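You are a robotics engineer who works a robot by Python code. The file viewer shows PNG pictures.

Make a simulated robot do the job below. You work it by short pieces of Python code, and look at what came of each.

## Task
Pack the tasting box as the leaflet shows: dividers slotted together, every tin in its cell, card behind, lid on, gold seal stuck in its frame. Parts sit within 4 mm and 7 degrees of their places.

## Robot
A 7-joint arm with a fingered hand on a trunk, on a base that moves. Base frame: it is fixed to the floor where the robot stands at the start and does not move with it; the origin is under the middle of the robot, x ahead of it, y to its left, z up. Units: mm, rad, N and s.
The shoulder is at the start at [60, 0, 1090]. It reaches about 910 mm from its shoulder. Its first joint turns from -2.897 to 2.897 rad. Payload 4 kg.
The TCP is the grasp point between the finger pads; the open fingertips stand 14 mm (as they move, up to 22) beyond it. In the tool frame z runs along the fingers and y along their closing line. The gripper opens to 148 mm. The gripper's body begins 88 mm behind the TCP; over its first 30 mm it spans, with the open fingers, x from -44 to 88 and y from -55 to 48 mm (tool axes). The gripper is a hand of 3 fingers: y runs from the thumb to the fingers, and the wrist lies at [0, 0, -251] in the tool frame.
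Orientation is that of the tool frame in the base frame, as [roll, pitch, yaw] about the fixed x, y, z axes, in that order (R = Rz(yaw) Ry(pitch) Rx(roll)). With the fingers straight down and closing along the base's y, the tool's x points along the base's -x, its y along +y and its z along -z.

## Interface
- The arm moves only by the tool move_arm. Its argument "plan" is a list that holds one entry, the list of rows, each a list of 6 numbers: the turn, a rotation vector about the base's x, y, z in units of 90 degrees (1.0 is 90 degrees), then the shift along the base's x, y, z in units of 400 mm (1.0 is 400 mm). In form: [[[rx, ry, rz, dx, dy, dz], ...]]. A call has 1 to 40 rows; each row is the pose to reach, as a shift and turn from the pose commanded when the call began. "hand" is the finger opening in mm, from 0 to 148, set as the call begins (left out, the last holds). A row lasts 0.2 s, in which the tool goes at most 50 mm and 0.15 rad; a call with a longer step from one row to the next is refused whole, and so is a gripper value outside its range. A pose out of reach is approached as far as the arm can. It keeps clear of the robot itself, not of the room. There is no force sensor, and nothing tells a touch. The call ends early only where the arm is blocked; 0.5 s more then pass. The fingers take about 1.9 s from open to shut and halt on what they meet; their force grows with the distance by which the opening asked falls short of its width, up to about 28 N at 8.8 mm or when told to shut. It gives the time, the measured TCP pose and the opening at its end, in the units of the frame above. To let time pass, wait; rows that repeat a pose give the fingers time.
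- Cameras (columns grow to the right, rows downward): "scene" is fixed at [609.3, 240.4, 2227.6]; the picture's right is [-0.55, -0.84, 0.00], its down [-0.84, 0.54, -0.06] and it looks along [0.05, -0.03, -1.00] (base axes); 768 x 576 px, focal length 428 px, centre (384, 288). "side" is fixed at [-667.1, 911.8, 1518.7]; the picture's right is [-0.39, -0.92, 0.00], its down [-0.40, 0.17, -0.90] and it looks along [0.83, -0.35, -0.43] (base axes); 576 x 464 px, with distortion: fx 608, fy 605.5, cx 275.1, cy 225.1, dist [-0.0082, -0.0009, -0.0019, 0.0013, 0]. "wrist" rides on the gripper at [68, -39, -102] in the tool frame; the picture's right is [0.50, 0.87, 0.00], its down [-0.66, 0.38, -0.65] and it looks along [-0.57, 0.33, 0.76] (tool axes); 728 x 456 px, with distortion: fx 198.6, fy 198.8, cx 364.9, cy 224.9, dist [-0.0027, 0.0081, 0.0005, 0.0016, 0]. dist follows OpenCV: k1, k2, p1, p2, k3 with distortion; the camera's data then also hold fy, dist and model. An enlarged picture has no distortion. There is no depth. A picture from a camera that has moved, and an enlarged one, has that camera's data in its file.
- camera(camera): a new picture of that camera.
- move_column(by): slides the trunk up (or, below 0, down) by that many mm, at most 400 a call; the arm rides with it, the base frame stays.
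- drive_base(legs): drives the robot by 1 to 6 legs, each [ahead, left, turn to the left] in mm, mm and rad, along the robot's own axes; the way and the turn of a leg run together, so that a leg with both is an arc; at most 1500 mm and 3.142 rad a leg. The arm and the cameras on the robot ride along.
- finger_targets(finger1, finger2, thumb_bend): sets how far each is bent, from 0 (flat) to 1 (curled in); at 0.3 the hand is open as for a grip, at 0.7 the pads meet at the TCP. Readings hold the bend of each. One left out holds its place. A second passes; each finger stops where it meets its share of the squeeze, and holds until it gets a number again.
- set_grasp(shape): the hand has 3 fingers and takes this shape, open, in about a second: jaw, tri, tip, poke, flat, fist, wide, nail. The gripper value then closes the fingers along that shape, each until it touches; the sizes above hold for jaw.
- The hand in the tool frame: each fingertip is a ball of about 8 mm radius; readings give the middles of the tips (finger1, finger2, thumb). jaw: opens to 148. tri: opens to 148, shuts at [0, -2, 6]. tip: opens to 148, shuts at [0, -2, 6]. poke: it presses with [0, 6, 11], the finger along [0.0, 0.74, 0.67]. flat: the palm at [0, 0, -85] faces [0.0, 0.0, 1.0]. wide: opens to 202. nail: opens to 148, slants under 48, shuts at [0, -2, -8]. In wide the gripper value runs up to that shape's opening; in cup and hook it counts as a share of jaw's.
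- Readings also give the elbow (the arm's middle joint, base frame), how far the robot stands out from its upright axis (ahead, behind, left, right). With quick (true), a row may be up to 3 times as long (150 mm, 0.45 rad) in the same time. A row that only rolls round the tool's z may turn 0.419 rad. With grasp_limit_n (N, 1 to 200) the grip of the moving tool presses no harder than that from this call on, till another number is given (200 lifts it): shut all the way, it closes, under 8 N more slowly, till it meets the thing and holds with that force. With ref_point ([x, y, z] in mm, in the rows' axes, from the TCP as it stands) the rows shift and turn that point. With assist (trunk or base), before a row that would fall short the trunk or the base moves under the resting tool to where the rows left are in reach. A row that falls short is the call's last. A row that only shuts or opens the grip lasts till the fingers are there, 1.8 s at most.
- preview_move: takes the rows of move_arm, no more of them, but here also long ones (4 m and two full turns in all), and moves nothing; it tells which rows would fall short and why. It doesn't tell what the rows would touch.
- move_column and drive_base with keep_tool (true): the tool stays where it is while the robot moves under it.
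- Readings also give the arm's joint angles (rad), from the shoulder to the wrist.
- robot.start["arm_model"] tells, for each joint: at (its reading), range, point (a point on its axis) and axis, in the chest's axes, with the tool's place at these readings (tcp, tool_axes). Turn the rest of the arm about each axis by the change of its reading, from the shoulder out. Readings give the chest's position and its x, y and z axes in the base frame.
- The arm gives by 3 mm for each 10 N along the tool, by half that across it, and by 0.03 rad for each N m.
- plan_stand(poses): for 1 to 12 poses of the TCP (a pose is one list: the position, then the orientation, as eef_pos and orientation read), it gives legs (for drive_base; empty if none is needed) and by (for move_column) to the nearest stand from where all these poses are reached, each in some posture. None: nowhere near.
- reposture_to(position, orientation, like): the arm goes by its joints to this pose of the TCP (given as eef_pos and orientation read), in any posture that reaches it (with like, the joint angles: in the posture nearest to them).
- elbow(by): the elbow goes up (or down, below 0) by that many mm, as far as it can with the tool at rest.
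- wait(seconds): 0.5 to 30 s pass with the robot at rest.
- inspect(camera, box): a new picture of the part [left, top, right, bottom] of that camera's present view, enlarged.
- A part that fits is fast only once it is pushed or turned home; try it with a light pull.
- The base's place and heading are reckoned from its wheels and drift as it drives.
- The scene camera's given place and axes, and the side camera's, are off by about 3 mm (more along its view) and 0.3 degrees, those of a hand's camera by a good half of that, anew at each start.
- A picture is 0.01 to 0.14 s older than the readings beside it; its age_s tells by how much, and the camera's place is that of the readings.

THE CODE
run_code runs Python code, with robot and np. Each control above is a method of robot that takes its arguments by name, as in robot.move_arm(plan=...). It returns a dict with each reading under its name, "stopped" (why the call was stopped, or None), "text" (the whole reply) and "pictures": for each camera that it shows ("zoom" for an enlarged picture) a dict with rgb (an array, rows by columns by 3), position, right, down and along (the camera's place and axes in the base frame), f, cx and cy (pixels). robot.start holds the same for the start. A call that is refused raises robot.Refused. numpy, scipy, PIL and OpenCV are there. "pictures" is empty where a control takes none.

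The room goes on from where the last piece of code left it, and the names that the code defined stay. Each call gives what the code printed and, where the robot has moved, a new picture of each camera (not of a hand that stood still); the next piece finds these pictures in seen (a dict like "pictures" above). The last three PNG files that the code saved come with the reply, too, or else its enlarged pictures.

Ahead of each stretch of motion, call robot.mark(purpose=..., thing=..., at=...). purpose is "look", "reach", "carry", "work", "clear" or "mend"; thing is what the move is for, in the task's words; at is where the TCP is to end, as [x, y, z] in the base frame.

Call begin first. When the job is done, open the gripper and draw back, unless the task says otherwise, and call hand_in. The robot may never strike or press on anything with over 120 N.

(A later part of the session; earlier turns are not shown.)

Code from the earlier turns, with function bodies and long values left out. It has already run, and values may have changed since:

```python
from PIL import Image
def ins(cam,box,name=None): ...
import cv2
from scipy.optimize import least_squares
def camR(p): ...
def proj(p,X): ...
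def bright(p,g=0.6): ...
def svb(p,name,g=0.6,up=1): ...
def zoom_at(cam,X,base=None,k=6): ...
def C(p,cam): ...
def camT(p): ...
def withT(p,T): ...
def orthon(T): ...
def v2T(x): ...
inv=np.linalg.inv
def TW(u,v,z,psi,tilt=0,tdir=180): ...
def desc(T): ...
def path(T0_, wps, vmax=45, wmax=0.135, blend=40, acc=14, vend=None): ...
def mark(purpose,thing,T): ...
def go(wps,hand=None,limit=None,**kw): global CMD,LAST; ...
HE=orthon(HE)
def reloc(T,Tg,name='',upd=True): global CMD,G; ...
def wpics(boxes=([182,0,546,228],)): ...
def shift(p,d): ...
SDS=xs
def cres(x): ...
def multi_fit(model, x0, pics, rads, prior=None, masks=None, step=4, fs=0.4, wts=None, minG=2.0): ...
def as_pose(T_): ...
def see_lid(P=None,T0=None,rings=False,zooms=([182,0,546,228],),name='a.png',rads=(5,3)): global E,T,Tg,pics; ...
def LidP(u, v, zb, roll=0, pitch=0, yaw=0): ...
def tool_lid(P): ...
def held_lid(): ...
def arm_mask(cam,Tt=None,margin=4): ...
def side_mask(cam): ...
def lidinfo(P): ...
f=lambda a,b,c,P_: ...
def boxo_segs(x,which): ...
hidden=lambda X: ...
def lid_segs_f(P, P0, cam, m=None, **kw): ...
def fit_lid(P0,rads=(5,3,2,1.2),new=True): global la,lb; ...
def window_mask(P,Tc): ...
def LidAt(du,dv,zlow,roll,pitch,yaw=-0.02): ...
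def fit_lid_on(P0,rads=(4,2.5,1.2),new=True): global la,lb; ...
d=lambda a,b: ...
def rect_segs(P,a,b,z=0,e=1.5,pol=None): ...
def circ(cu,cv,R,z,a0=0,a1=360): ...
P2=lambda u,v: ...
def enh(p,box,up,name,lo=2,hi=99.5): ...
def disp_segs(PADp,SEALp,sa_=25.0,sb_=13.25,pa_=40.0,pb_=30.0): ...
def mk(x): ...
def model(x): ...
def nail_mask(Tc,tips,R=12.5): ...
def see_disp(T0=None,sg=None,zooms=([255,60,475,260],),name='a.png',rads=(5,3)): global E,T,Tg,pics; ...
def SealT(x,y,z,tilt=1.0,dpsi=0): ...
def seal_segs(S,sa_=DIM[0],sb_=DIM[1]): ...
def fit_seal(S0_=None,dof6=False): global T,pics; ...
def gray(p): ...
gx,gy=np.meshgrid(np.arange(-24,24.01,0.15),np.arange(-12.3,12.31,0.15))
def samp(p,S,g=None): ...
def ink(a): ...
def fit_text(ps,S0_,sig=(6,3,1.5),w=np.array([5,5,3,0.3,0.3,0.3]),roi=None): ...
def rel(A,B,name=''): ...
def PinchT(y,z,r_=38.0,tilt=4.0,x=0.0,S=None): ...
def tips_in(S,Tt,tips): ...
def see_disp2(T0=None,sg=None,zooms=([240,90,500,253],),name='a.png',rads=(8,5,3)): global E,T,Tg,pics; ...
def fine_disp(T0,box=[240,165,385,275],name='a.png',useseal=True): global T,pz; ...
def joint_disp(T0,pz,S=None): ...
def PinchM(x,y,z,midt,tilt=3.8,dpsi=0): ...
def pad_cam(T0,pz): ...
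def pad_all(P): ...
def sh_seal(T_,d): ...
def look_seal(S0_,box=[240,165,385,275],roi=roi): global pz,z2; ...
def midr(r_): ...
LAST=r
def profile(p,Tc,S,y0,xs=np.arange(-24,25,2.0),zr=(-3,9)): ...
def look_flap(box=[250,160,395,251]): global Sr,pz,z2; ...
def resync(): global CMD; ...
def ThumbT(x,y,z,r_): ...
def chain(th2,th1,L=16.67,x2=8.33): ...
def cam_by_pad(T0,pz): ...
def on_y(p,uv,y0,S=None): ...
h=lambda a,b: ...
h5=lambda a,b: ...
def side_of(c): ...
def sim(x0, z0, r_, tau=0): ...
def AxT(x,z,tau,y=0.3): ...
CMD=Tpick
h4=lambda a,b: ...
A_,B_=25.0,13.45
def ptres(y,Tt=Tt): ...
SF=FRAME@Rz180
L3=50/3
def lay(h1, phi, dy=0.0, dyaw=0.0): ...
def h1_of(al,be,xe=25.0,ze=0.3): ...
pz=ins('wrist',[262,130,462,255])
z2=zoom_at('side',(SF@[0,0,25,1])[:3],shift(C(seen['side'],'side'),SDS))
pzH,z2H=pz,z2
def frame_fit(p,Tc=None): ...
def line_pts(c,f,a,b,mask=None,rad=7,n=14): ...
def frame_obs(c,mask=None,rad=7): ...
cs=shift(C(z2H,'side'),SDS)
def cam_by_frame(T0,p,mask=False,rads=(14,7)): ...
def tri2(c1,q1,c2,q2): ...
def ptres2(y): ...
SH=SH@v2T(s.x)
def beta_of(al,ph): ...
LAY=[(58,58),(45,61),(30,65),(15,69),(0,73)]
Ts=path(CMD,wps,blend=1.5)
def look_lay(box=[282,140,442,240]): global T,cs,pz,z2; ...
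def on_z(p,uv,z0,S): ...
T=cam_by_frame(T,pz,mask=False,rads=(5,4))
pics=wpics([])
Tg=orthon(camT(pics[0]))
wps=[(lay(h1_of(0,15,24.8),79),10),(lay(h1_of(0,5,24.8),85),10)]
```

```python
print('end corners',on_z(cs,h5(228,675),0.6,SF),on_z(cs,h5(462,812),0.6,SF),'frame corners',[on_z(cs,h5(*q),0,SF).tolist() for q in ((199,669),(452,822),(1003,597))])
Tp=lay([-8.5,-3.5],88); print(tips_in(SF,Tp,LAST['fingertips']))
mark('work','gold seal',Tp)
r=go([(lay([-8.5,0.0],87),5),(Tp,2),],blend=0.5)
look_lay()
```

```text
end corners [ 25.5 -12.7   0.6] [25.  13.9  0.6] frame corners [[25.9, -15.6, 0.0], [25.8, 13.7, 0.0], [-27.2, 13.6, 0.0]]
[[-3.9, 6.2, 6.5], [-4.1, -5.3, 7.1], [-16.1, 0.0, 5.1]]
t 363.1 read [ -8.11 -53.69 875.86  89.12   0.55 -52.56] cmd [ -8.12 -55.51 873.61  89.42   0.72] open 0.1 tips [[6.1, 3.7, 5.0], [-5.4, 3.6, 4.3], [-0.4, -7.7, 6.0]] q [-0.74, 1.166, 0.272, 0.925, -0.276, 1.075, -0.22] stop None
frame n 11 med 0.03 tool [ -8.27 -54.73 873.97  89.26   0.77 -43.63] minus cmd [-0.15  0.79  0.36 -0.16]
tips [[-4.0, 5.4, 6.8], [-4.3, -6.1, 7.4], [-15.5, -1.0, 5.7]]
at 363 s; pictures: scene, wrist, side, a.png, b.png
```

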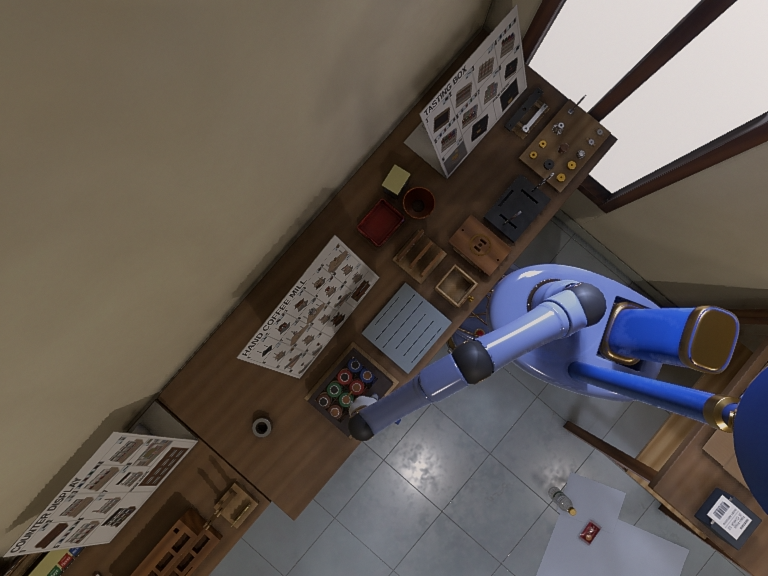

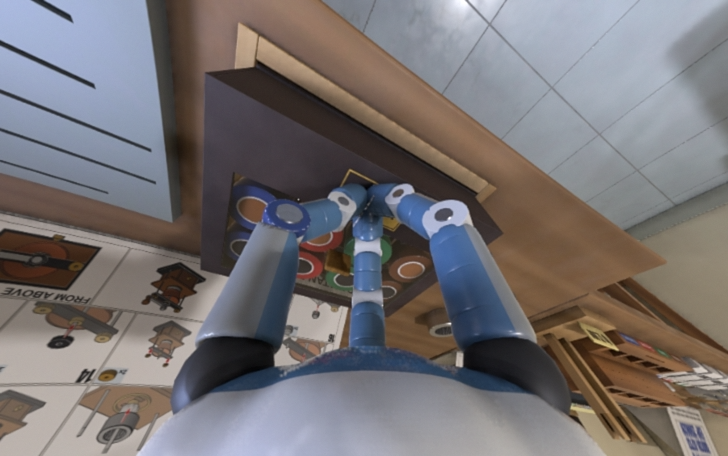

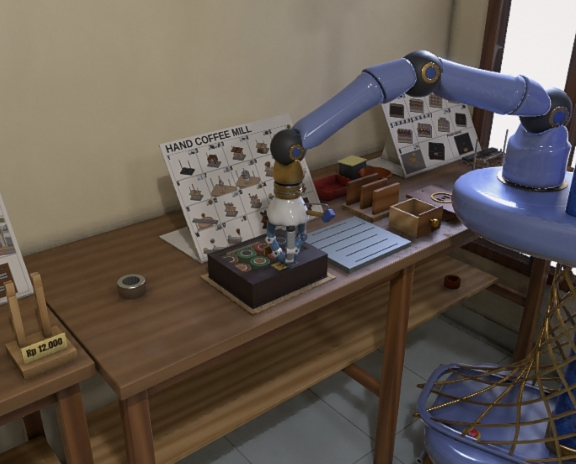

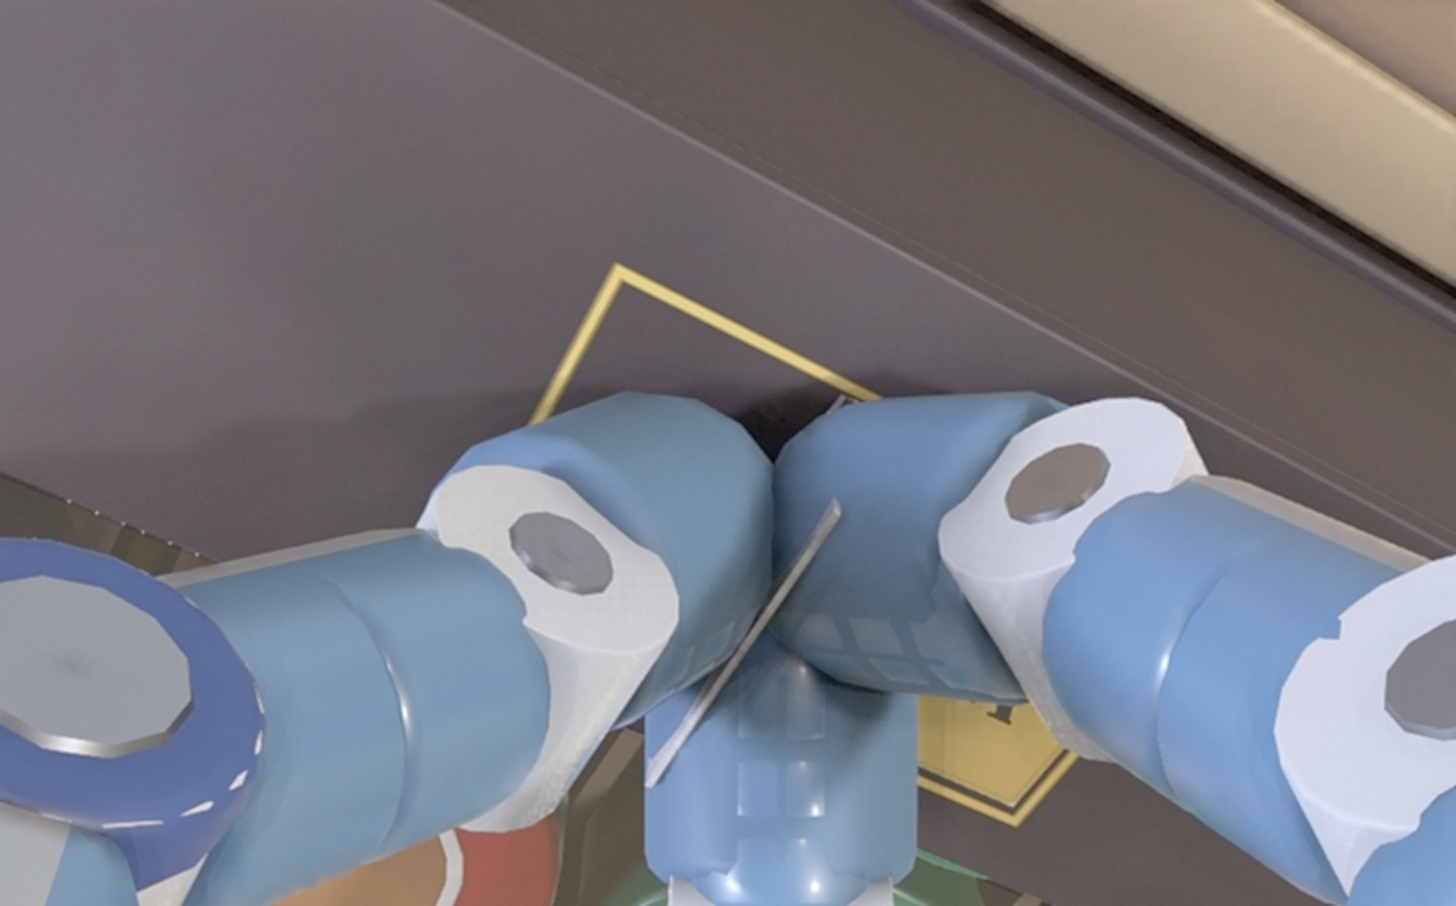

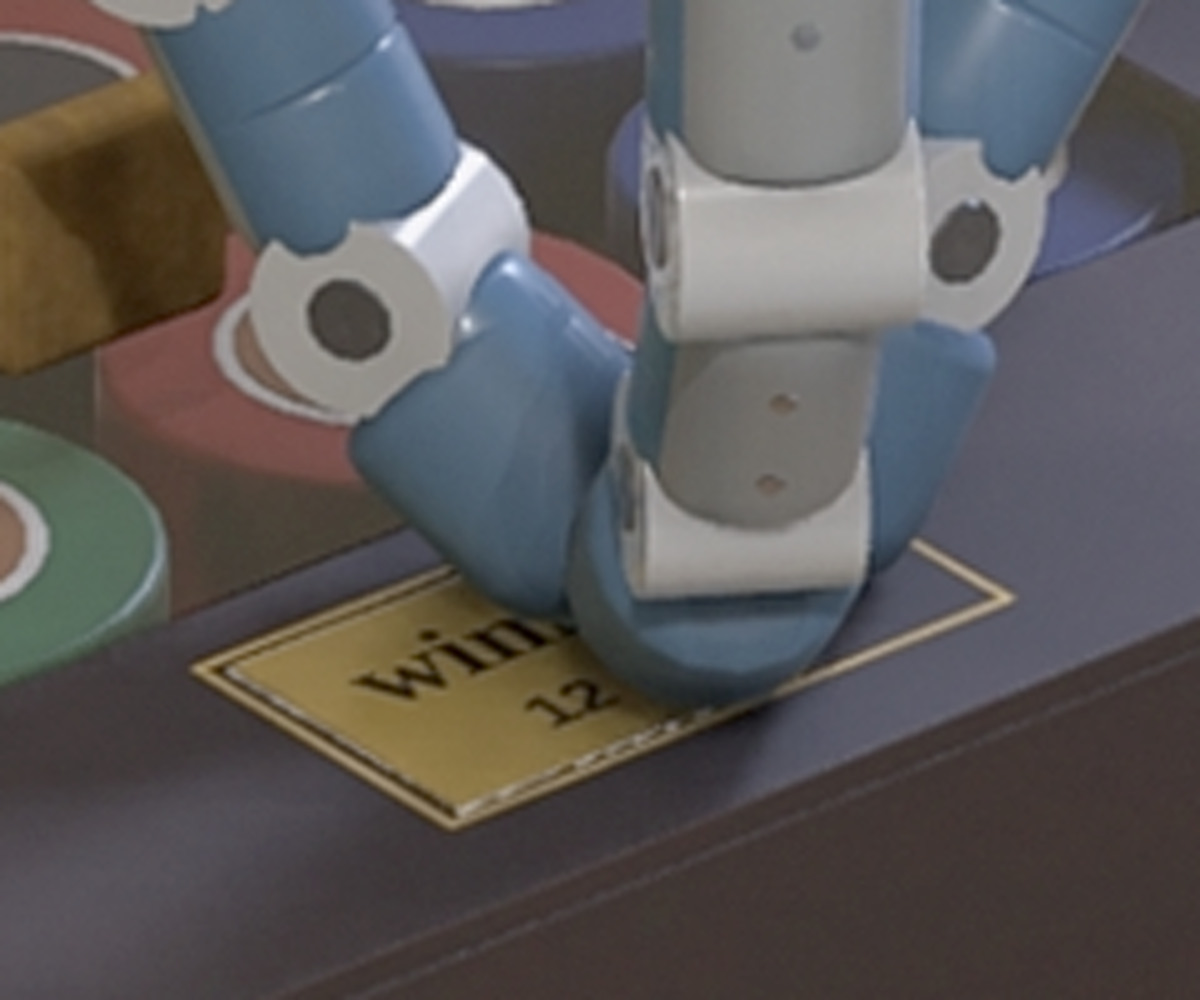

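```python
def frame_planar(c,S0_,rad=6):
    global SF
    keep=SF; S=S0_
    for it in range(2):
        SF=S; ob=frame_obs(c,rad=rad if it==0 else 3); SF=keep
        X=np.array([o[0] for o in ob]); q=np.array([o[1] for o in ob]); n=np.array([o[2] for o in ob]); Xl=(np.c_[X,np.ones(len(X))]@inv(S).T)
        s=least_squares(lambda x:np.sum((proj(c,(Xl@(S@v2T(np.r_[x[0],x[1],0,0,0,x[2]])).T)[:,:3])-q)*n,1),np.zeros(3),x_scale='jac',loss='cauchy',f_scale=0.3); S=S@v2T(np.r_[s.x[0],s.x[1],0,0,0,s.x[2]])
    print('n',len(ob),'med',np.median(np.abs(s.fun)).round(2)); return S
csH=shift(C(z2H,'side'),SDS)
F0=frame_planar(csH,SF); rel(SF,F0,'frame before')
F1=frame_planar(cs,SF@v2T(np.r_[-0.7,-1.1,0,0,0,0])); rel(F0,F1,'frame now vs before')
Sn=fit_text([cs],F1@v2T(np.r_[0.3,0.7,0.6,0,0,0]),roi=(gx>6)&(gx<22)&(np.abs(gy)<10),w=np.array([5,5,0.001,0.0001,0.0001,0.05]),sig=(8,5,4)); rel(F1,Sn,'seal in frame')
```

```text
n 51 med 0.06
frame before [-0.04  0.19  0.  ] [0. 0. 0.]
n 9 med 0.04
frame now vs before [-0.7  -1.12  0.  ] [-0.   -0.   -0.54]
text rms 0.0312
seal in frame [0.41 0.91 0.6 ] [-0.    0.    0.57]
at 363 s; pictures: none, as the robot has not moved
```

```python
SF0=SF.copy(); SF=SF0@v2T(np.r_[-0.7,-1.1,0,0,0,0])
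def TipT(x,y,z):
    Tt=TW(0,0,0,90.1,0,0); Tt[:3,3]=(SF@[x,y,z,1])[:3]-Tt[:3,:3]@np.array([0,0,5.4]); return Tt
print((inv(SF)@CMD@[0,0,5.4,1]).round(1))
Tp=TipT(-19,0.9,13)
mark('work','gold seal',TipT(-14.5,0.9,1))
r=go([(TipT(-7.3,1.0,7.5),1.5),(TipT(-9,0.9,11),3),(Tp,5)],hand=18,blend=[0.7,1.5])
look_lay()
```

```text
[-7.   1.2  6.   1. ]
t 365.2 read [-20.41 -53.41 879.76  89.92   0.35 130.98] cmd [-20.13 -55.22 880.63  90.1    0.  ] open 14.9 tips [[7.3, 3.4, 2.9], [-8.6, 3.5, 3.0], [-0.6, -10.7, 4.3]] q [-0.731, 1.122, 0.267, 1.0, -0.283, 1.052, -0.223] stop None
frame n 14 med 0.04 tool [ -20.24  -54.31  880.79   89.96    0.07 -148.12] minus cmd [-0.11  0.91  0.16 -0.14]
tips [[-15.7, 7.3, 15.6], [-15.6, -8.6, 15.6], [-29.8, -0.6, 14.3]]
at 365 s; pictures: scene, wrist, side, a.png, b.png
```

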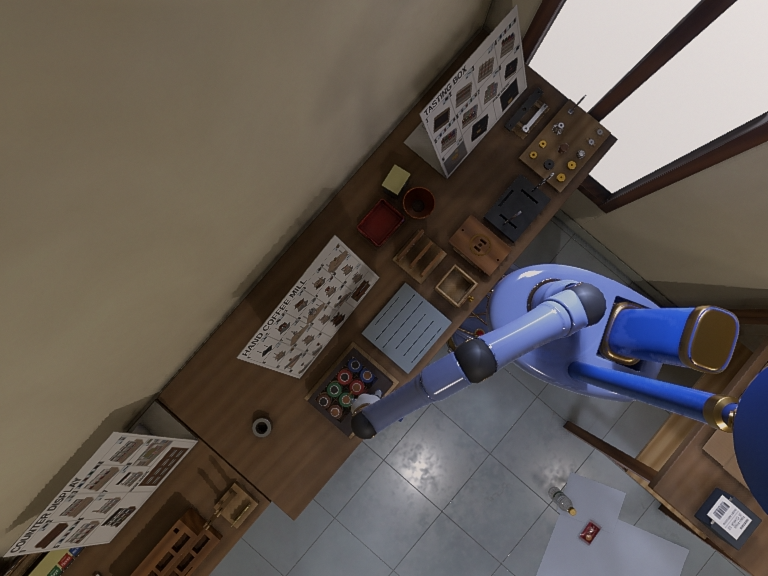

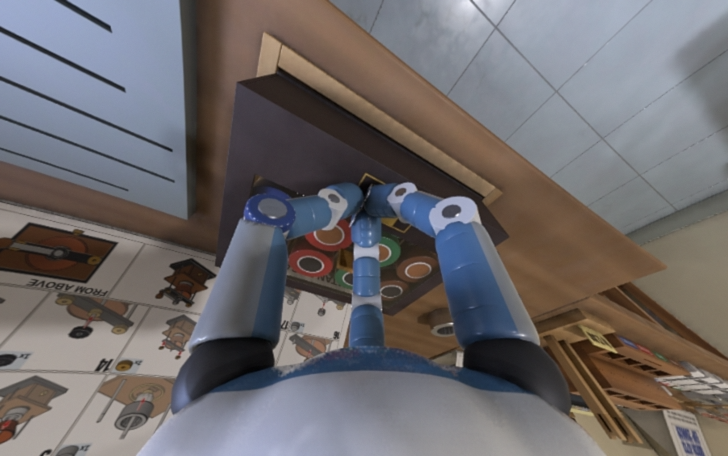

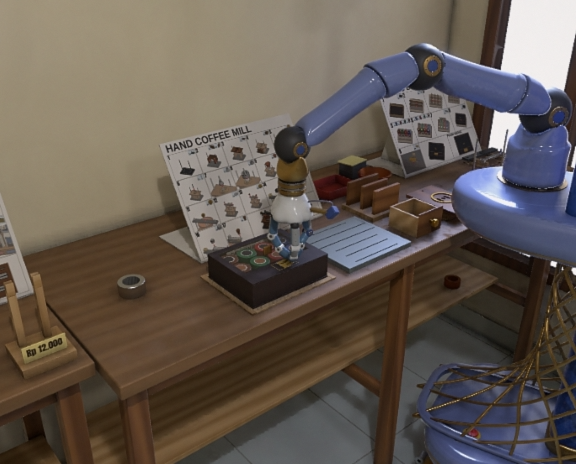

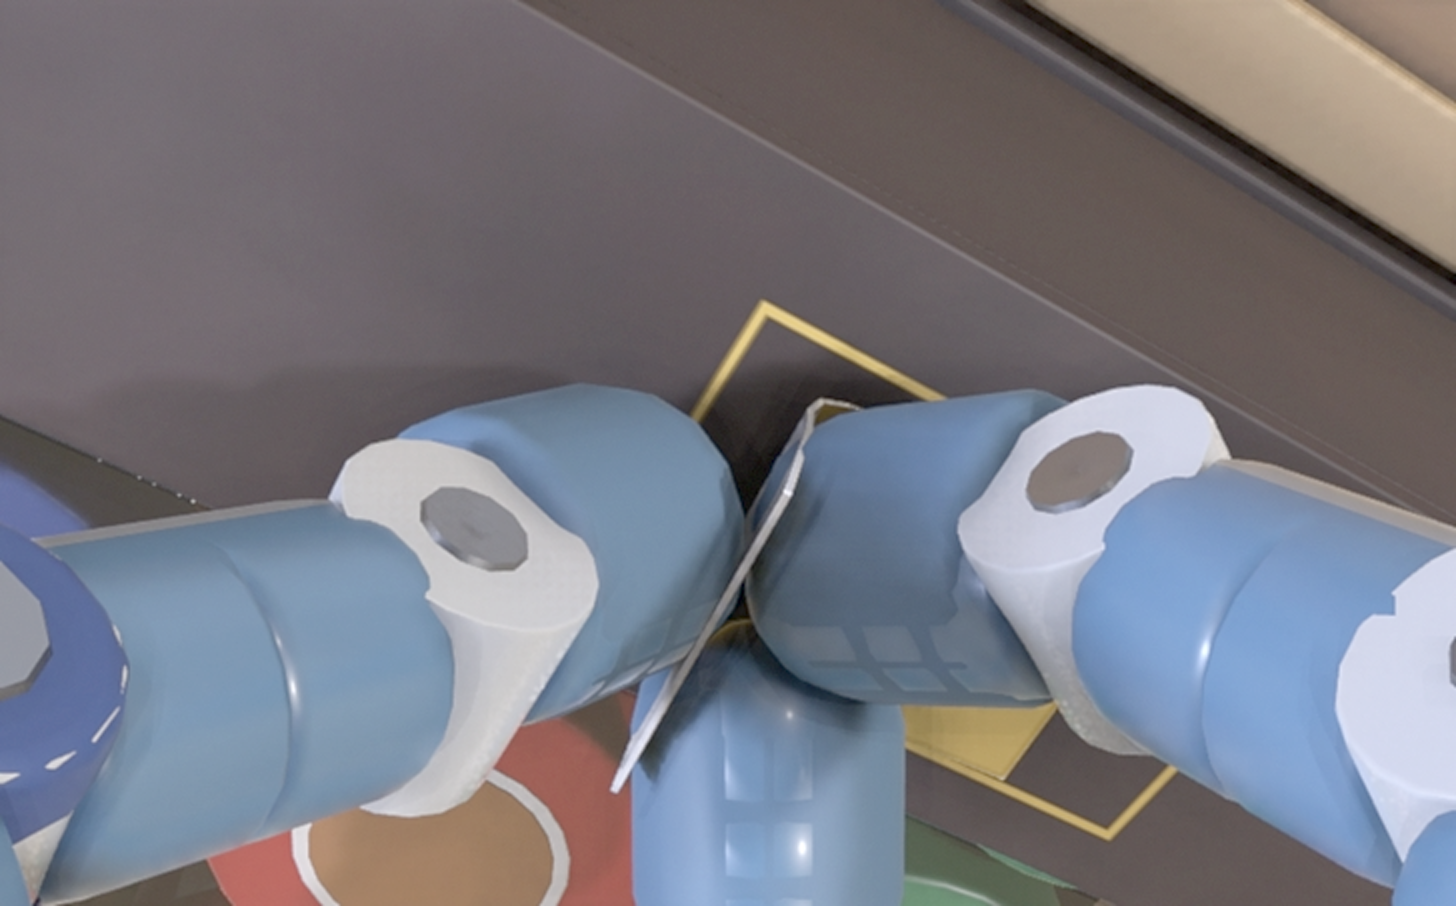

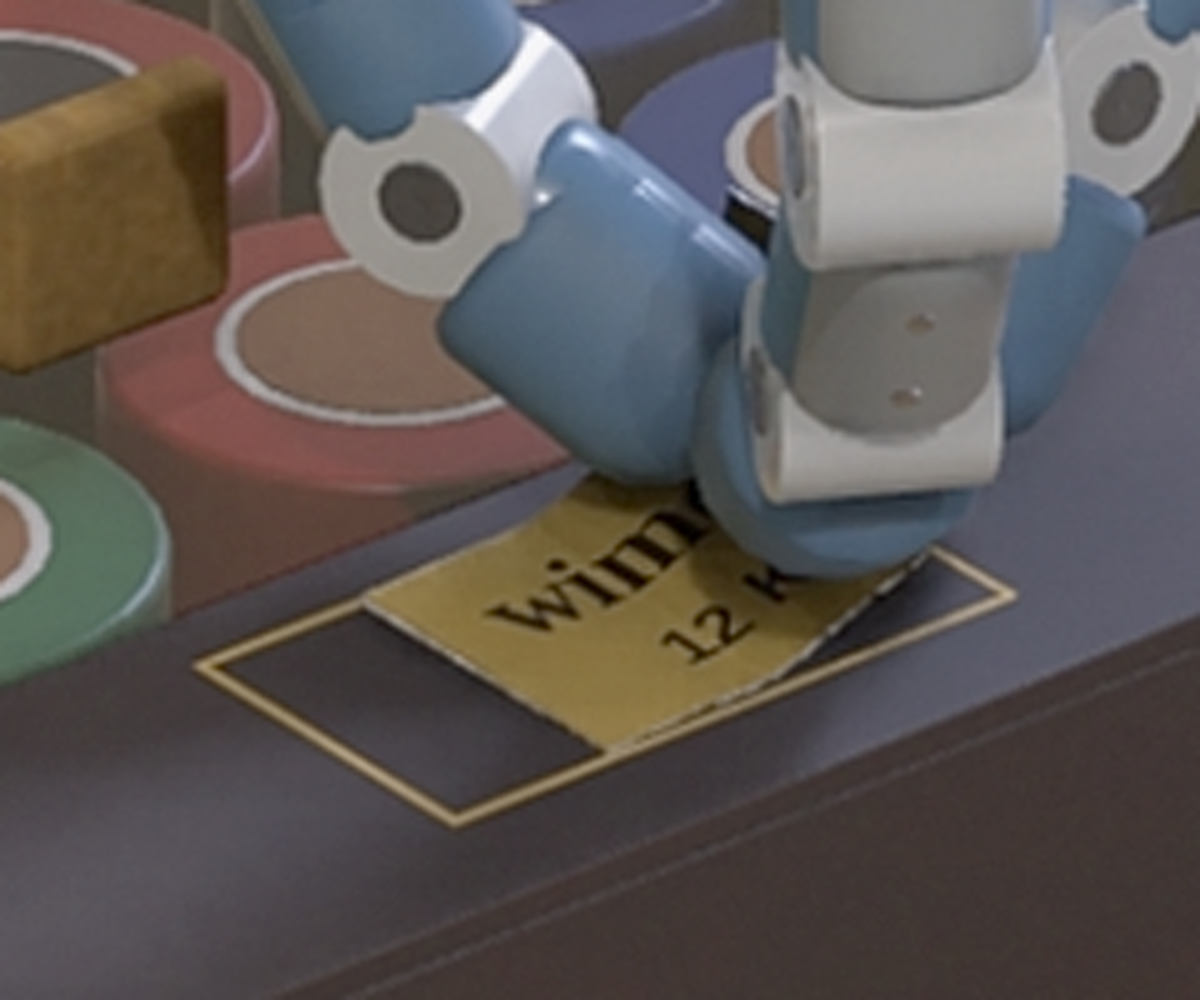

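```python
F2=frame_planar(cs,SF@v2T(np.r_[-0.5,0,0,0,0,0])); rel(F0,F2,'frame now vs before')
print('end corners',on_z(cs,h5(365,599),0.6,F2),on_z(cs,h5(606,749),0.6,F2))
print('front edge',[on_y(cs,h5(*q),14.3,F2).tolist() for q in ((606,749),(690,715),(770,683),(850,622),(925,560))])
Sn=fit_text([cs],F2@v2T(np.r_[-13.5,0.5,0.6,0,0,0]),roi=(gx>10)&(gx<22)&(np.abs(gy)<10),w=np.array([5,5,0.001,0.0001,0.0001,0.05]),sig=(8,5,4)); rel(F2,Sn,'seal in frame')
Tt=T@inv(HE); print('top corners in the tool frame',on_y(withT(pz,HE),h(789,494),13.45,SH),on_y(withT(pz,HE),h(616,792),-13.45,SH),'hinge',on_y(withT(pz,HE),h(820,402),13.45,SH))
print(LAST['text'])
```

```text
n 29 med 0.04
frame now vs before [-1.07 -1.2   0.  ] [-0. -0.  0.]
end corners [ 11.5 -14.2   0.6] [12.1 14.4  0.6]
front edge [[12.0, 14.3, 0.5], [4.0, 14.3, 0.5], [-3.7, 14.3, 0.5], [-11.4, 14.3, 2.9], [-18.6, 14.3, 5.6]]
text rms 0.0456
seal in frame [-13.17  -0.33   0.6 ] [-0.01 -0.   -2.05]
top corners in the tool frame [-25.9  13.5  -3.7] [-27.6 -13.5  -2.7] hinge [-11.3  13.5  -1.3]
time: 365.2
eef_pos: [423.6, 416.2, 881.3]
orientation: [-3.137, 0.004, -2.911]
opening: 14.9
shape: jaw
bend: [0.71, 0.71, 0.66]
fingertips: [[7.3, 3.4, 2.9], [-8.6, 3.5, 3.0], [-0.6, -10.7, 4.3]]
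joint angles: [-0.731, 1.122, 0.267, 1.0, -0.283, 1.052, -0.223]
elbow: [413.5, 119.0, 1265.2]
joints allow a turn about the tool's z of: [3.665, -2.967]
trunk travel left (down, up): [-585.0, 5.0]
robot x, y, heading: [292.9, -225.3, 0.585]
stands out: [520.0, 334.0, 518.0, 297.0]
chest position: [292.5, -223.3, 1149.7]
chest axes: [[0.8338, 0.552, -0.0001], [-0.552, 0.8338, -0.0002], [0.0, 0.0002, 1.0]]
at 365 s; pictures: none, as the robot has not moved
```

```python
SF=SF0@v2T(np.r_[-1.07,-1.2,0,0,0,0])
mark('mend','gold seal',lay(h1_of(0,3),86))
def h1p(al,ph,xe): return h1_of(al,beta_of(al,ph),xe)
for al,ph in ((6,85),(20,78),(38,68)): print(h1p(al,ph,12).round(1))
print('hinge now',(inv(SF)@CMD@SH@[-11.3,0,-1.3,1]).round(1))
wps=[(lay(h1p(8,85,12.0),85),8),(lay(h1p(22,78,12.0),78),14),(lay(h1p(40,69,12.0),69),16),(lay(h1_of(62,62,14.0,4),62),16),(lay(h1_of(58,58,25.0,8),58),12)]
Ts=path(CMD,wps,blend=3); print(len(Ts))
r=go(wps,hand=0,blend=3)
look_lay([262,130,462,255])
a=bright(z2,0.7)[100:340,150:430]; Image.fromarray(cv2.resize(a,None,fx=4,fy=4,interpolation=cv2.INTER_CUBIC)).save('b.png')
```

```text
[-18.4  11.3]
[-16.3  16.9]
[-12.2  23.1]
hinge now [-20.6   0.8   6.5   1. ]
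14
t 368.3 read [ -1.7  -52.59 912.16  89.26  30.19 -88.8 ] cmd [ -0.94 -54.27 911.8   89.53  30.45] open 10.8 tips [[5.1, 3.8, 3.4], [-6.7, 4.1, 2.9], [0.1, -9.7, 3.3]] q [-0.48, 0.885, 0.429, 1.581, -0.23, 0.265, -0.309] stop None
frame n 54 med 0.02 tool [ -1.41 -54.58 911.91  89.26  30.3  -88.63] minus cmd [-0.47 -0.31  0.11 -0.26]
tips [[5.2, 5.5, 48.7], [5.1, -6.4, 49.1], [-6.6, 0.7, 41.9]]
at 368 s; pictures: scene, wrist, side, a.png, b.png
```

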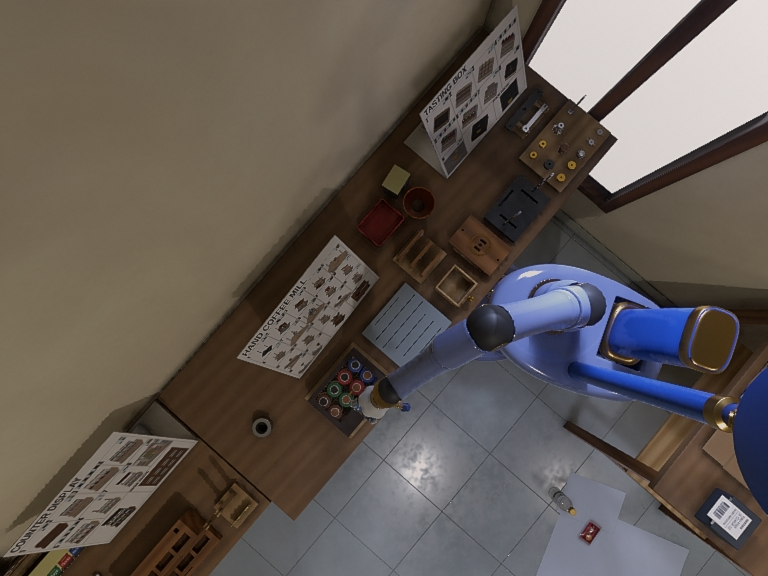

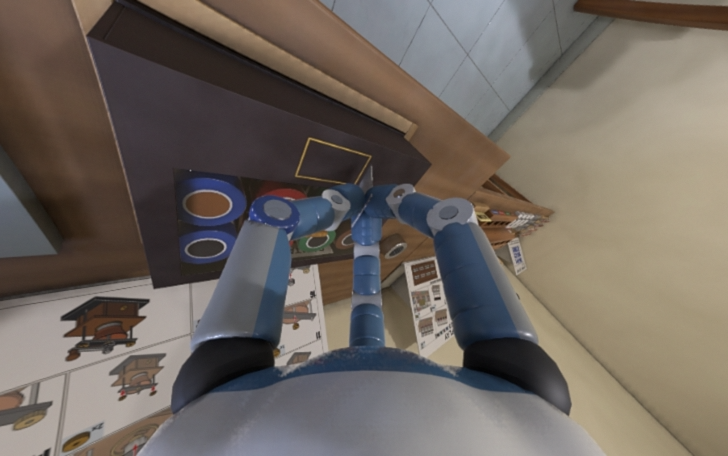

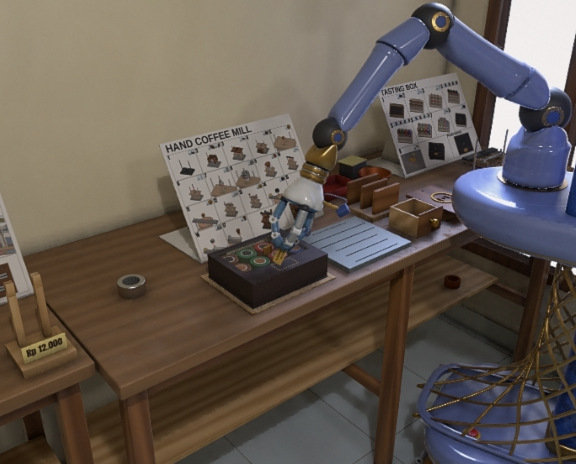

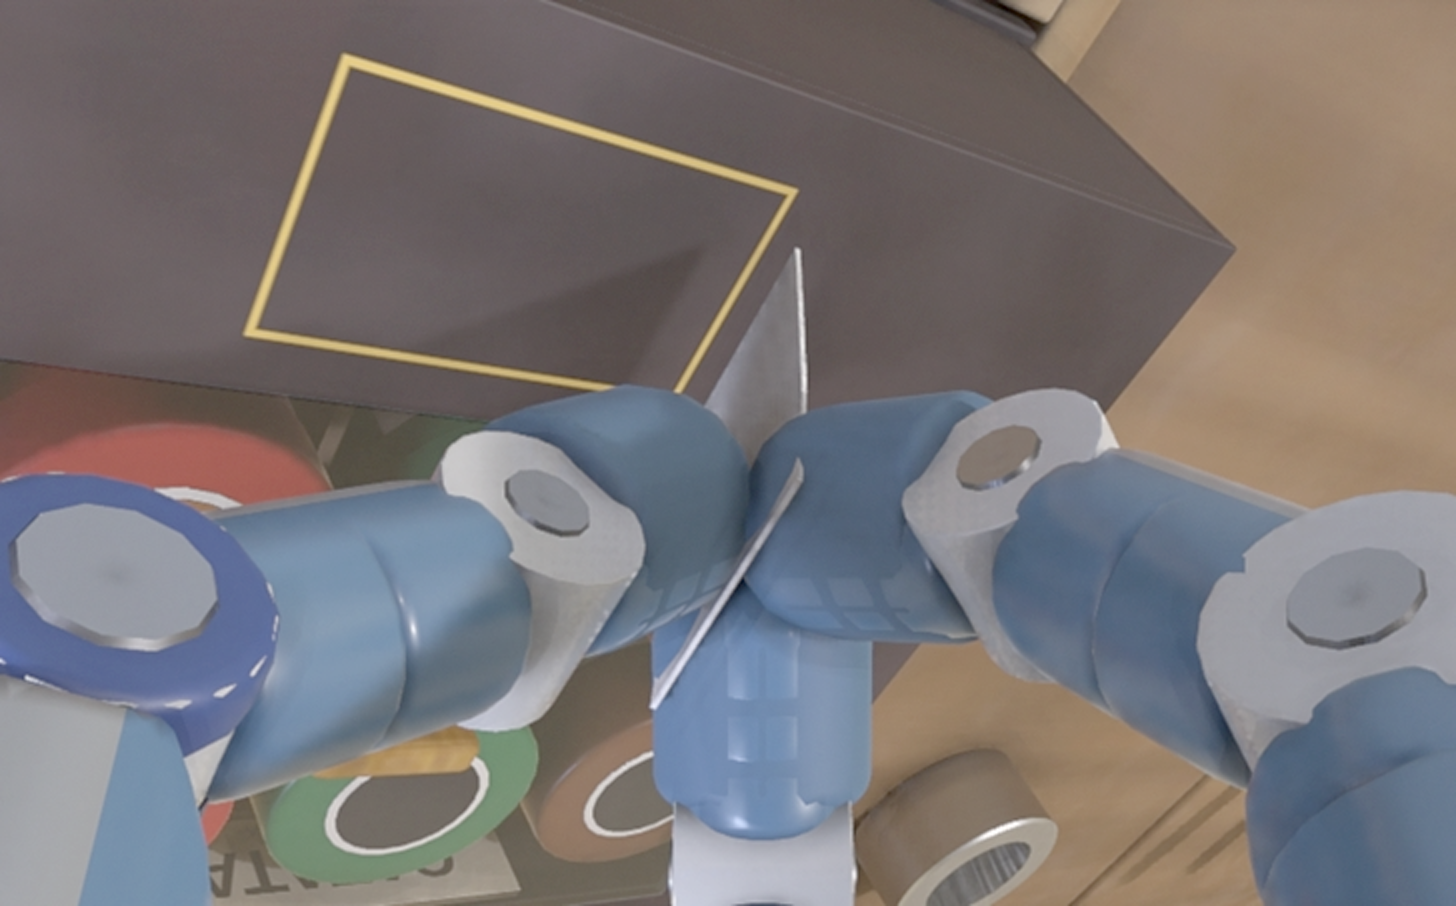

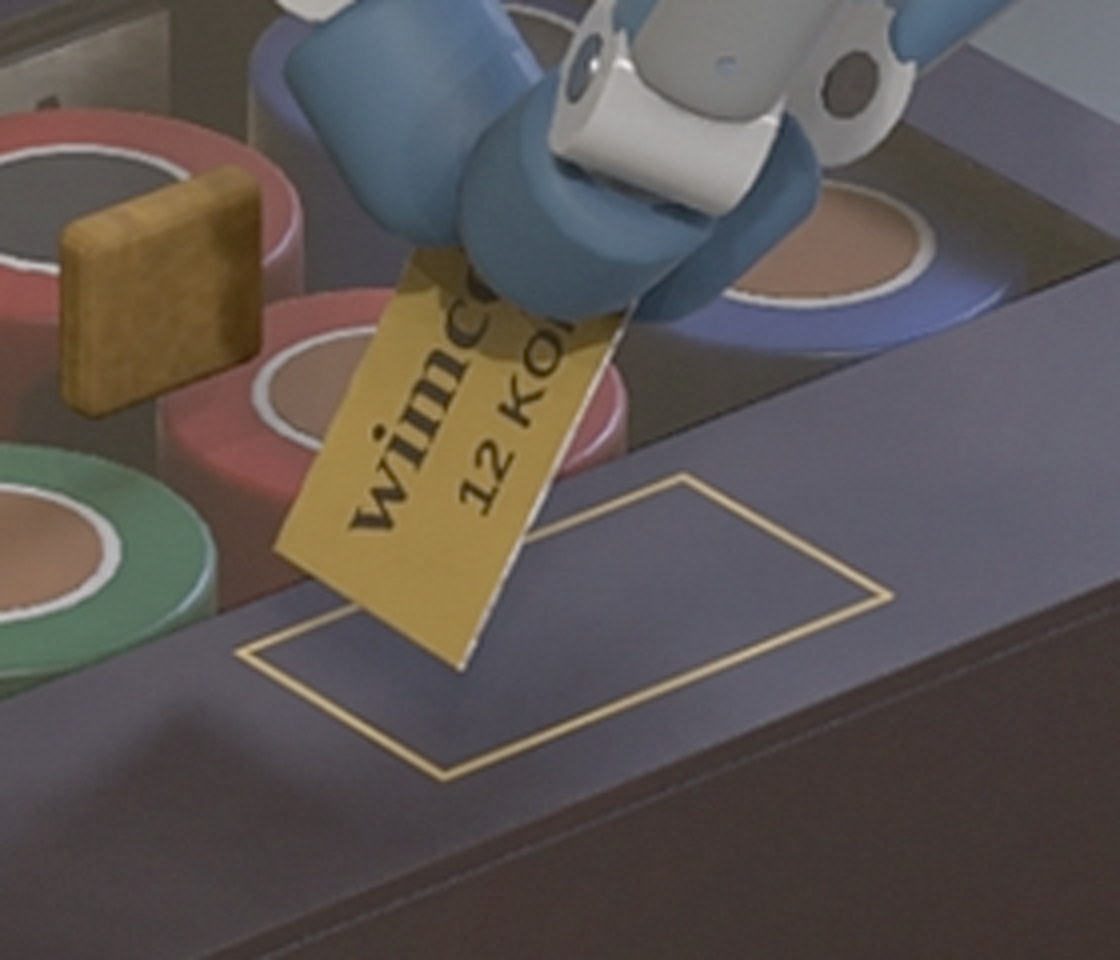

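```python
F3=frame_planar(cs,SF); rel(F0,F3,'frame now vs first')
SF=SF0@inv(F0)@F3
T=cam_by_frame(T,pz,mask=True,rads=(7,5)); Tt=T@inv(HE); cwH=withT(pz,HE)
csb=dict(cs); csb['position']=cs['position']+(SF0[:3,3]-F0[:3,3])   # take out the side camera's small bias
h4=lambda a,b:((a+0.5)/4-0.5+150,(b+0.5)/4-0.5+100)
def ptres3(y):
    S=SH@v2T(y); P=lambda x_,y_,z_=-0.3:(S@[x_,y_,z_,1])[:3]; r_=[]
    for X,q in ((P(-A_,B_),(800,477)),(P(-A_,-B_),(654,709)),(P(A_,B_),(797,249))): r_+=list(proj(cwH,X)-h(*q))
    a,b=proj(cwH,np.array([P(A_,B_,-0.6),P(A_,-B_,-0.6)])); d=(b-a)/np.linalg.norm(b-a); r_.append(np.cross(np.r_[d,0],np.r_[np.array(h(705,404))-a,0])[2])
    for X,q in ((P(A_,B_),(462,671)),(P(A_,-B_,0),(274,548))): r_+=list((proj(csb,(Tt@np.r_[X,1])[:3])-h4(*q))*1.5)
    for e,q in ((B_,(630,312)),(-B_,(414,250))):
        a,b=proj(csb,np.array([(Tt@np.r_[P(x_,e,-0.15),1])[:3] for x_ in (A_,-A_)])); d=(b-a)/np.linalg.norm(b-a); r_.append(1.5*np.cross(np.r_[d,0],np.r_[np.array(h4(*q))-a,0])[2])
    return np.r_[r_,0.1*y[:3],0.1*y[3:]/0.02]
s=least_squares(ptres3,np.zeros(6),x_scale='jac'); print(s.x.round(3),s.fun.round(1))
SH=SH@v2T(s.x); print(SH.round(3)); print('tips in the strip frame',tips_in(SH,np.eye(4),LAST['fingertips']))
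print('end corners',[((inv(SF)@Tt@SH@[25,y_,-0.3,1])[:3]).round(1).tolist() for y_ in (13.45,-13.45)])
for al,be,ph in ((58,58,58),(0,25,73),(0,5,85),(0,0,88)):
    T_=lay(h1_of(al,be),ph); print(desc(T_),tips_in(SF,T_,LAST['fingertips']))
```

```text
n 49 med 0.07
frame now vs first [-1.08 -1.21  0.  ] [0. 0. 0.]
frame n 54 med 0.01 tool [ -1.43 -54.56 911.96  89.24  30.27 -88.56] minus cmd [-0.49 -0.29  0.16 -0.29]
[-1.78 -0.47 -0.81 -0.02 -0.01 -0.03] [-0.2  1.2  0.8 -0.8 -0.5 -0.2  0.1 -0.8 -0.9 -0.7  0.2 -0.8 -1.4 -0.2 -0.  -0.1 -0.1 -0.1 -0.1]
[[-0.04  1.    0.04 -0.73]
 [ 0.04 -0.04  1.   -1.22]
 [ 1.    0.04 -0.04 21.42]
 [ 0.    0.    0.    1.  ]]
tips in the strip frame [[-18.0, 5.0, 6.0], [-18.1, -6.8, 5.9], [-18.5, 0.4, -7.7]]
end corners [[23.0, 12.7, 8.9], [23.1, -14.2, 9.8]]
[  0.95 -54.09 903.15  88.64  29.78 -85.43] [[7.5, 5.0, 40.1], [7.4, -6.8, 40.1], [-4.3, 0.4, 33.3]]
[ -9.78 -54.11 882.75  88.36  14.87 -81.2 ] [[-3.6, 5.0, 18.4], [-3.7, -6.8, 18.4], [-16.8, 0.4, 14.9]]
[ -8.5  -54.12 877.18  88.15   3.5  -50.42] [[-2.9, 5.0, 11.9], [-3.0, -6.8, 12.0], [-16.5, 0.4, 11.2]]
[ -7.87 -54.12 875.65  88.09   2.25   7.62] [[-2.4, 5.0, 10.2], [-2.5, -6.8, 10.2], [-16.1, 0.4, 10.2]]
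at 368 s; pictures: none, as the robot has not moved
```

```python
pics=wpics([]); Tg=orthon(camT(pics[0])); reloc(T,Tg,'seal over frame 2')
wps=[(lay(h1_of(58,58,25.0,0.5),58,dy=-0.3),4)]+[(lay(h1_of(al,beta_of(al,ph),24.8),ph,dy=-0.6),12) for al,ph in LAY[1:]]
r=go(wps,blend=1.5)
look_lay()
```

```text
vision [ -1.43 -54.56 911.96  89.24  30.27 -88.56] | minus cmd [-0.49 -0.29  0.16 -0.29]
t 370.8 read [-10.76 -53.18 881.84  88.68  14.8  -81.4 ] cmd [ -9.96 -53.51 882.78  88.36  14.87] open 10.8 tips [[5.1, 3.8, 3.4], [-6.7, 4.1, 2.9], [0.1, -9.7, 3.3]] q [-0.593, 1.004, 0.351, 1.307, -0.241, 0.656, -0.262] stop None
frame n 10 med 0.03 tool [ -9.87 -53.05 882.98  88.66  14.72 -81.02] minus cmd [0.1  0.46 0.2  0.3 ]
tips [[-3.7, 3.9, 18.6], [-3.8, -7.9, 18.7], [-16.9, -0.7, 15.1]]
at 371 s; pictures: scene, wrist, side, a.png, b.png
```

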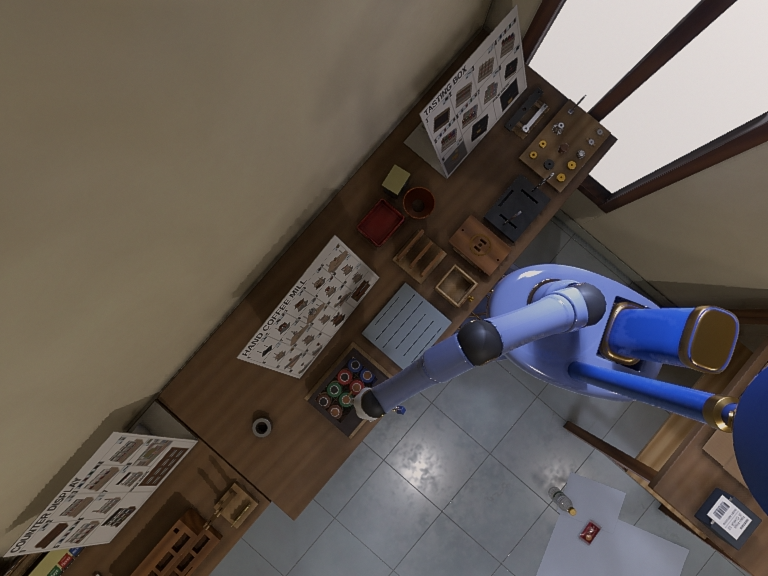

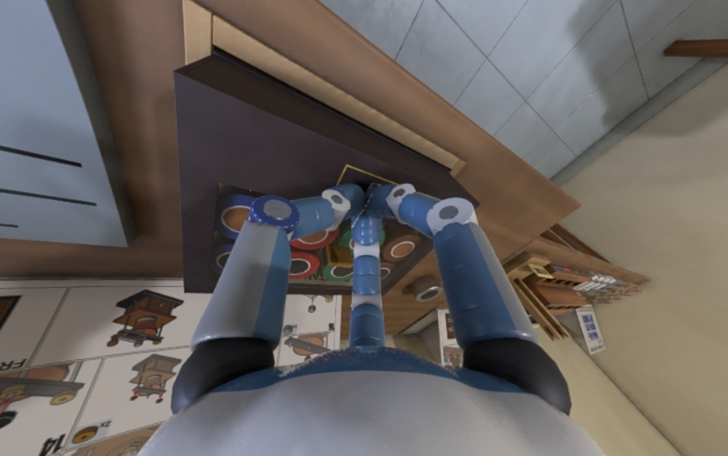

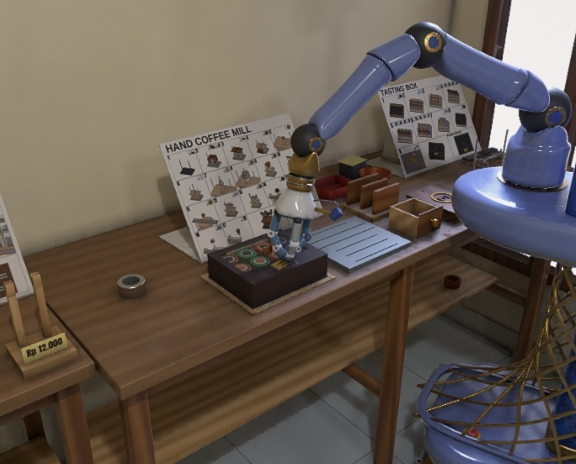

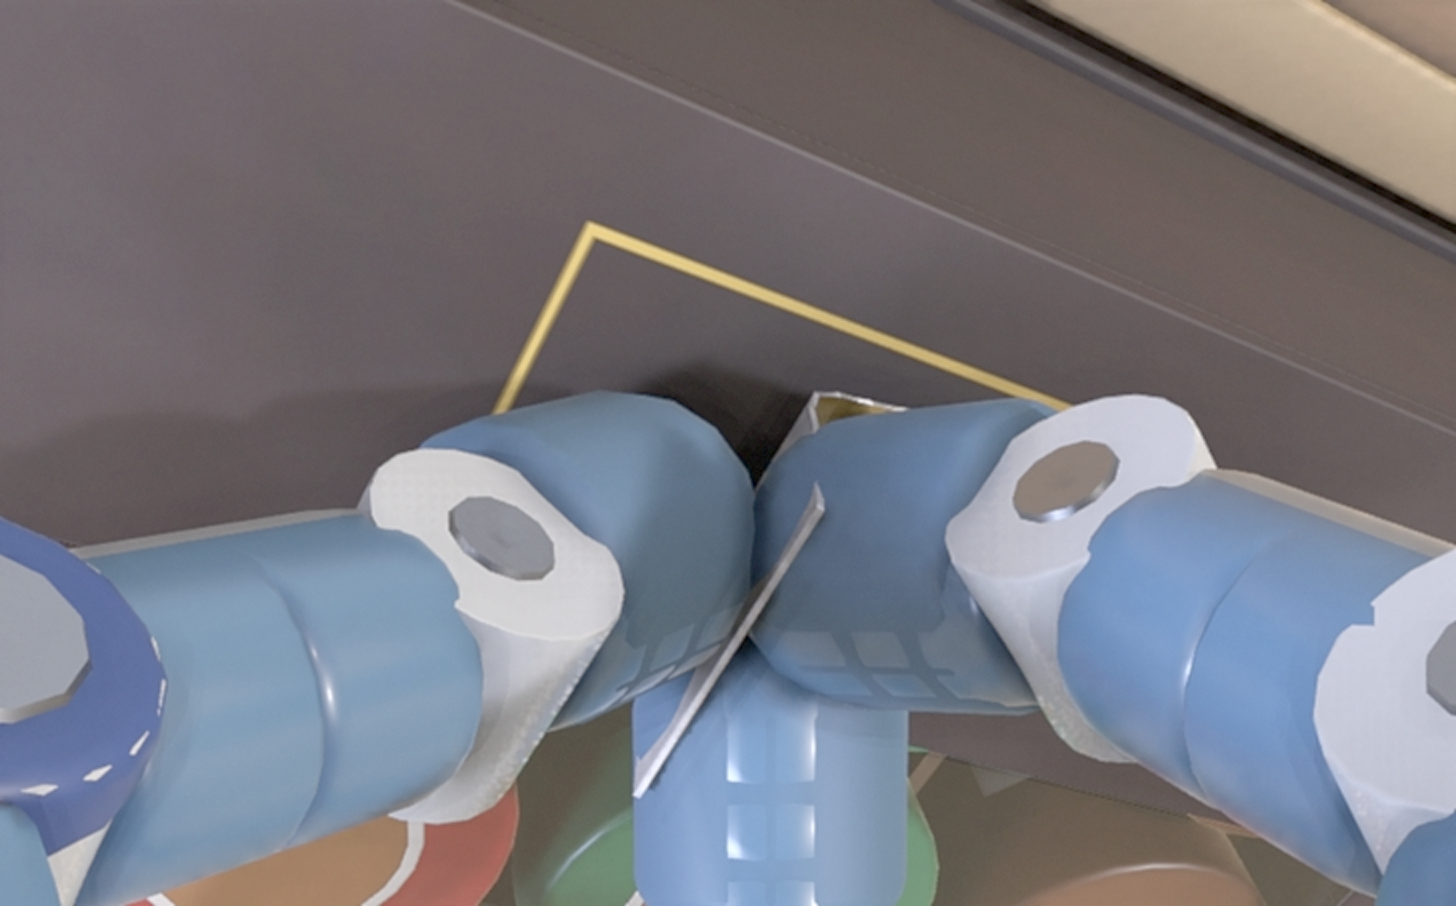

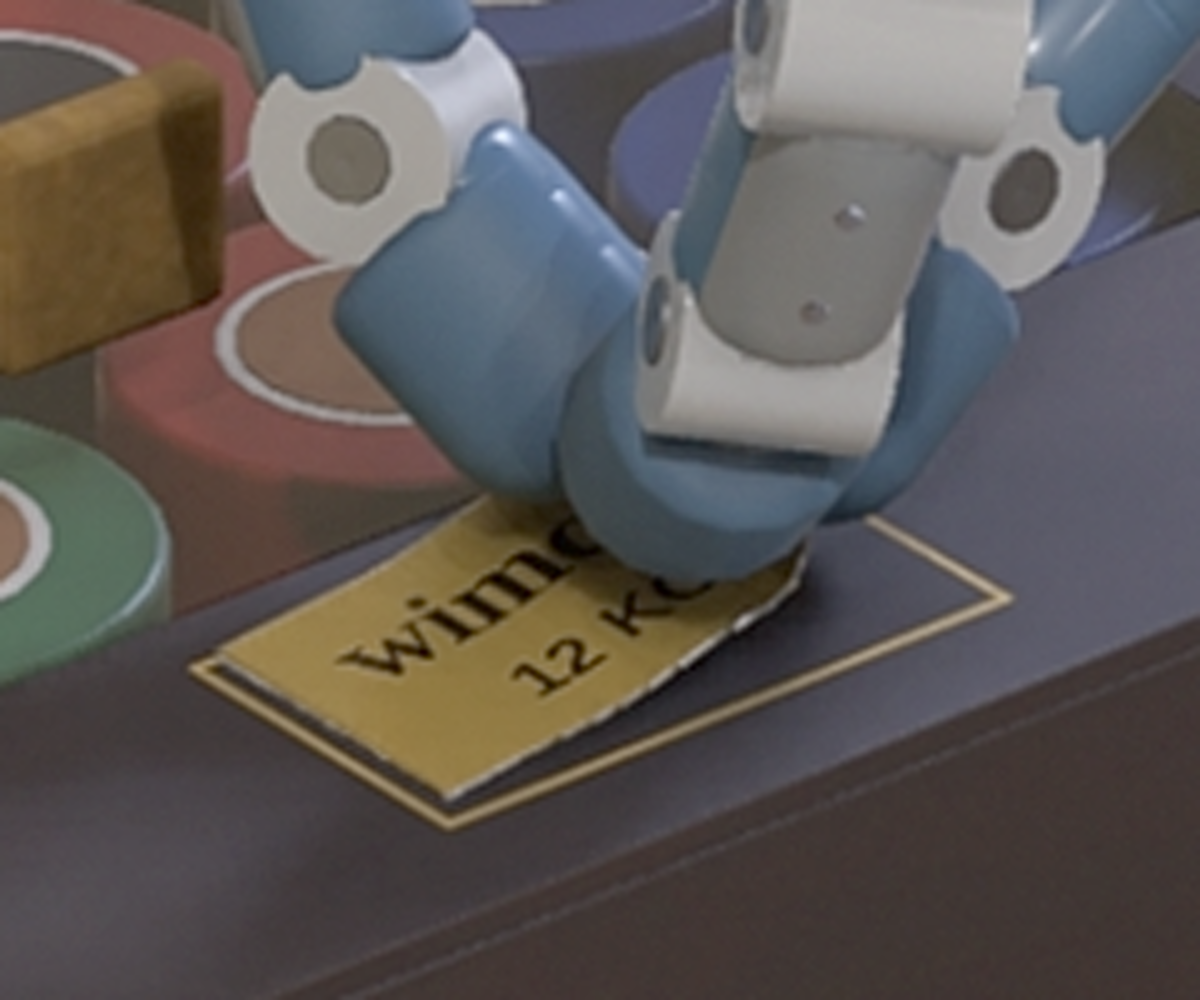

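```python
F4=frame_planar(cs,SF); rel(F0,F4,'frame now vs first')
print('end corners',on_z(cs,h5(214,653),0.6,F4),on_z(cs,h5(447,795),0.6,F4))
SF=SF0@inv(F0)@F4
T=cam_by_frame(T,pz,mask=False,rads=(6,4))
print('hinge 1 seen',on_y(withT(pz,T),h(816,395),12.3,SF),'model',(inv(SF)@T@inv(HE)@SH@[-L3/2,13.45,-0.3,1])[:3].round(1))
pics=wpics([]); Tg=orthon(camT(pics[0])); reloc(T,Tg,'first third down 2')
wps=[(lay(h1_of(0,22,24.9),75,dy=0.2),6),(lay(h1_of(0,12,24.9),81,dy=0.3),10),(lay(h1_of(0,2,24.9),87,dy=0.3),10)]
r=go(wps,blend=2)
look_lay()
F5=frame_planar(cs,SF); rel(F0,F5,'frame now vs first')
Sn=fit_text([cs],F5@v2T(np.r_[0,0,0.6,0,0,0]),roi=(gx>6)&(gx<22)&(np.abs(gy)<10),w=np.array([5,5,0.001,0.0001,0.0001,0.05]),sig=(8,5,4)); rel(F5,Sn,'seal in frame')
```

```text
n 35 med 0.04
frame now vs first [-0.5  -1.05  0.  ] [-0.    0.   -0.06]
end corners [ 24.8 -15.    0.6] [24.8 12.2  0.6]
frame n 12 med 0.02 tool [ -9.89 -53.18 882.92  88.62  14.74 -81.07] minus cmd [0.08 0.32 0.14 0.25]
hinge 1 seen [-7.5 12.3  7.6] model [-7.6 12.4  7.5]
vision [ -9.89 -53.18 882.92  88.62  14.74 -81.07] | minus cmd [0.08 0.32 0.14 0.25]
t 373.2 read [ -7.96 -52.84 879.06  87.97   1.91 -18.71] cmd [ -7.61 -54.58 876.26  88.05   2.34] open 10.7 tips [[5.1, 3.8, 3.4], [-6.1, 4.0, 2.7], [0.1, -9.7, 3.3]] q [-0.724, 1.176, 0.286, 0.908, -0.258, 1.089, -0.223] stop None
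frame n 9 med 0.06 tool [ -8.73 -54.57 877.56  88.2    2.27 -17.7 ] minus cmd [-1.13  0.01  1.3   0.15]
tips [[-3.8, 5.3, 12.1], [-4.0, -6.0, 12.4], [-17.5, 0.7, 11.9]]
n 21 med 0.09
frame now vs first [0.19 0.45 0.  ] [-0.    0.   -0.51]
text rms 0.5045
seal in frame [-3.16 -4.75  0.6 ] [-0.    3.96  0.76]
at 373 s; pictures: scene, wrist, side, a.png, b.png
```

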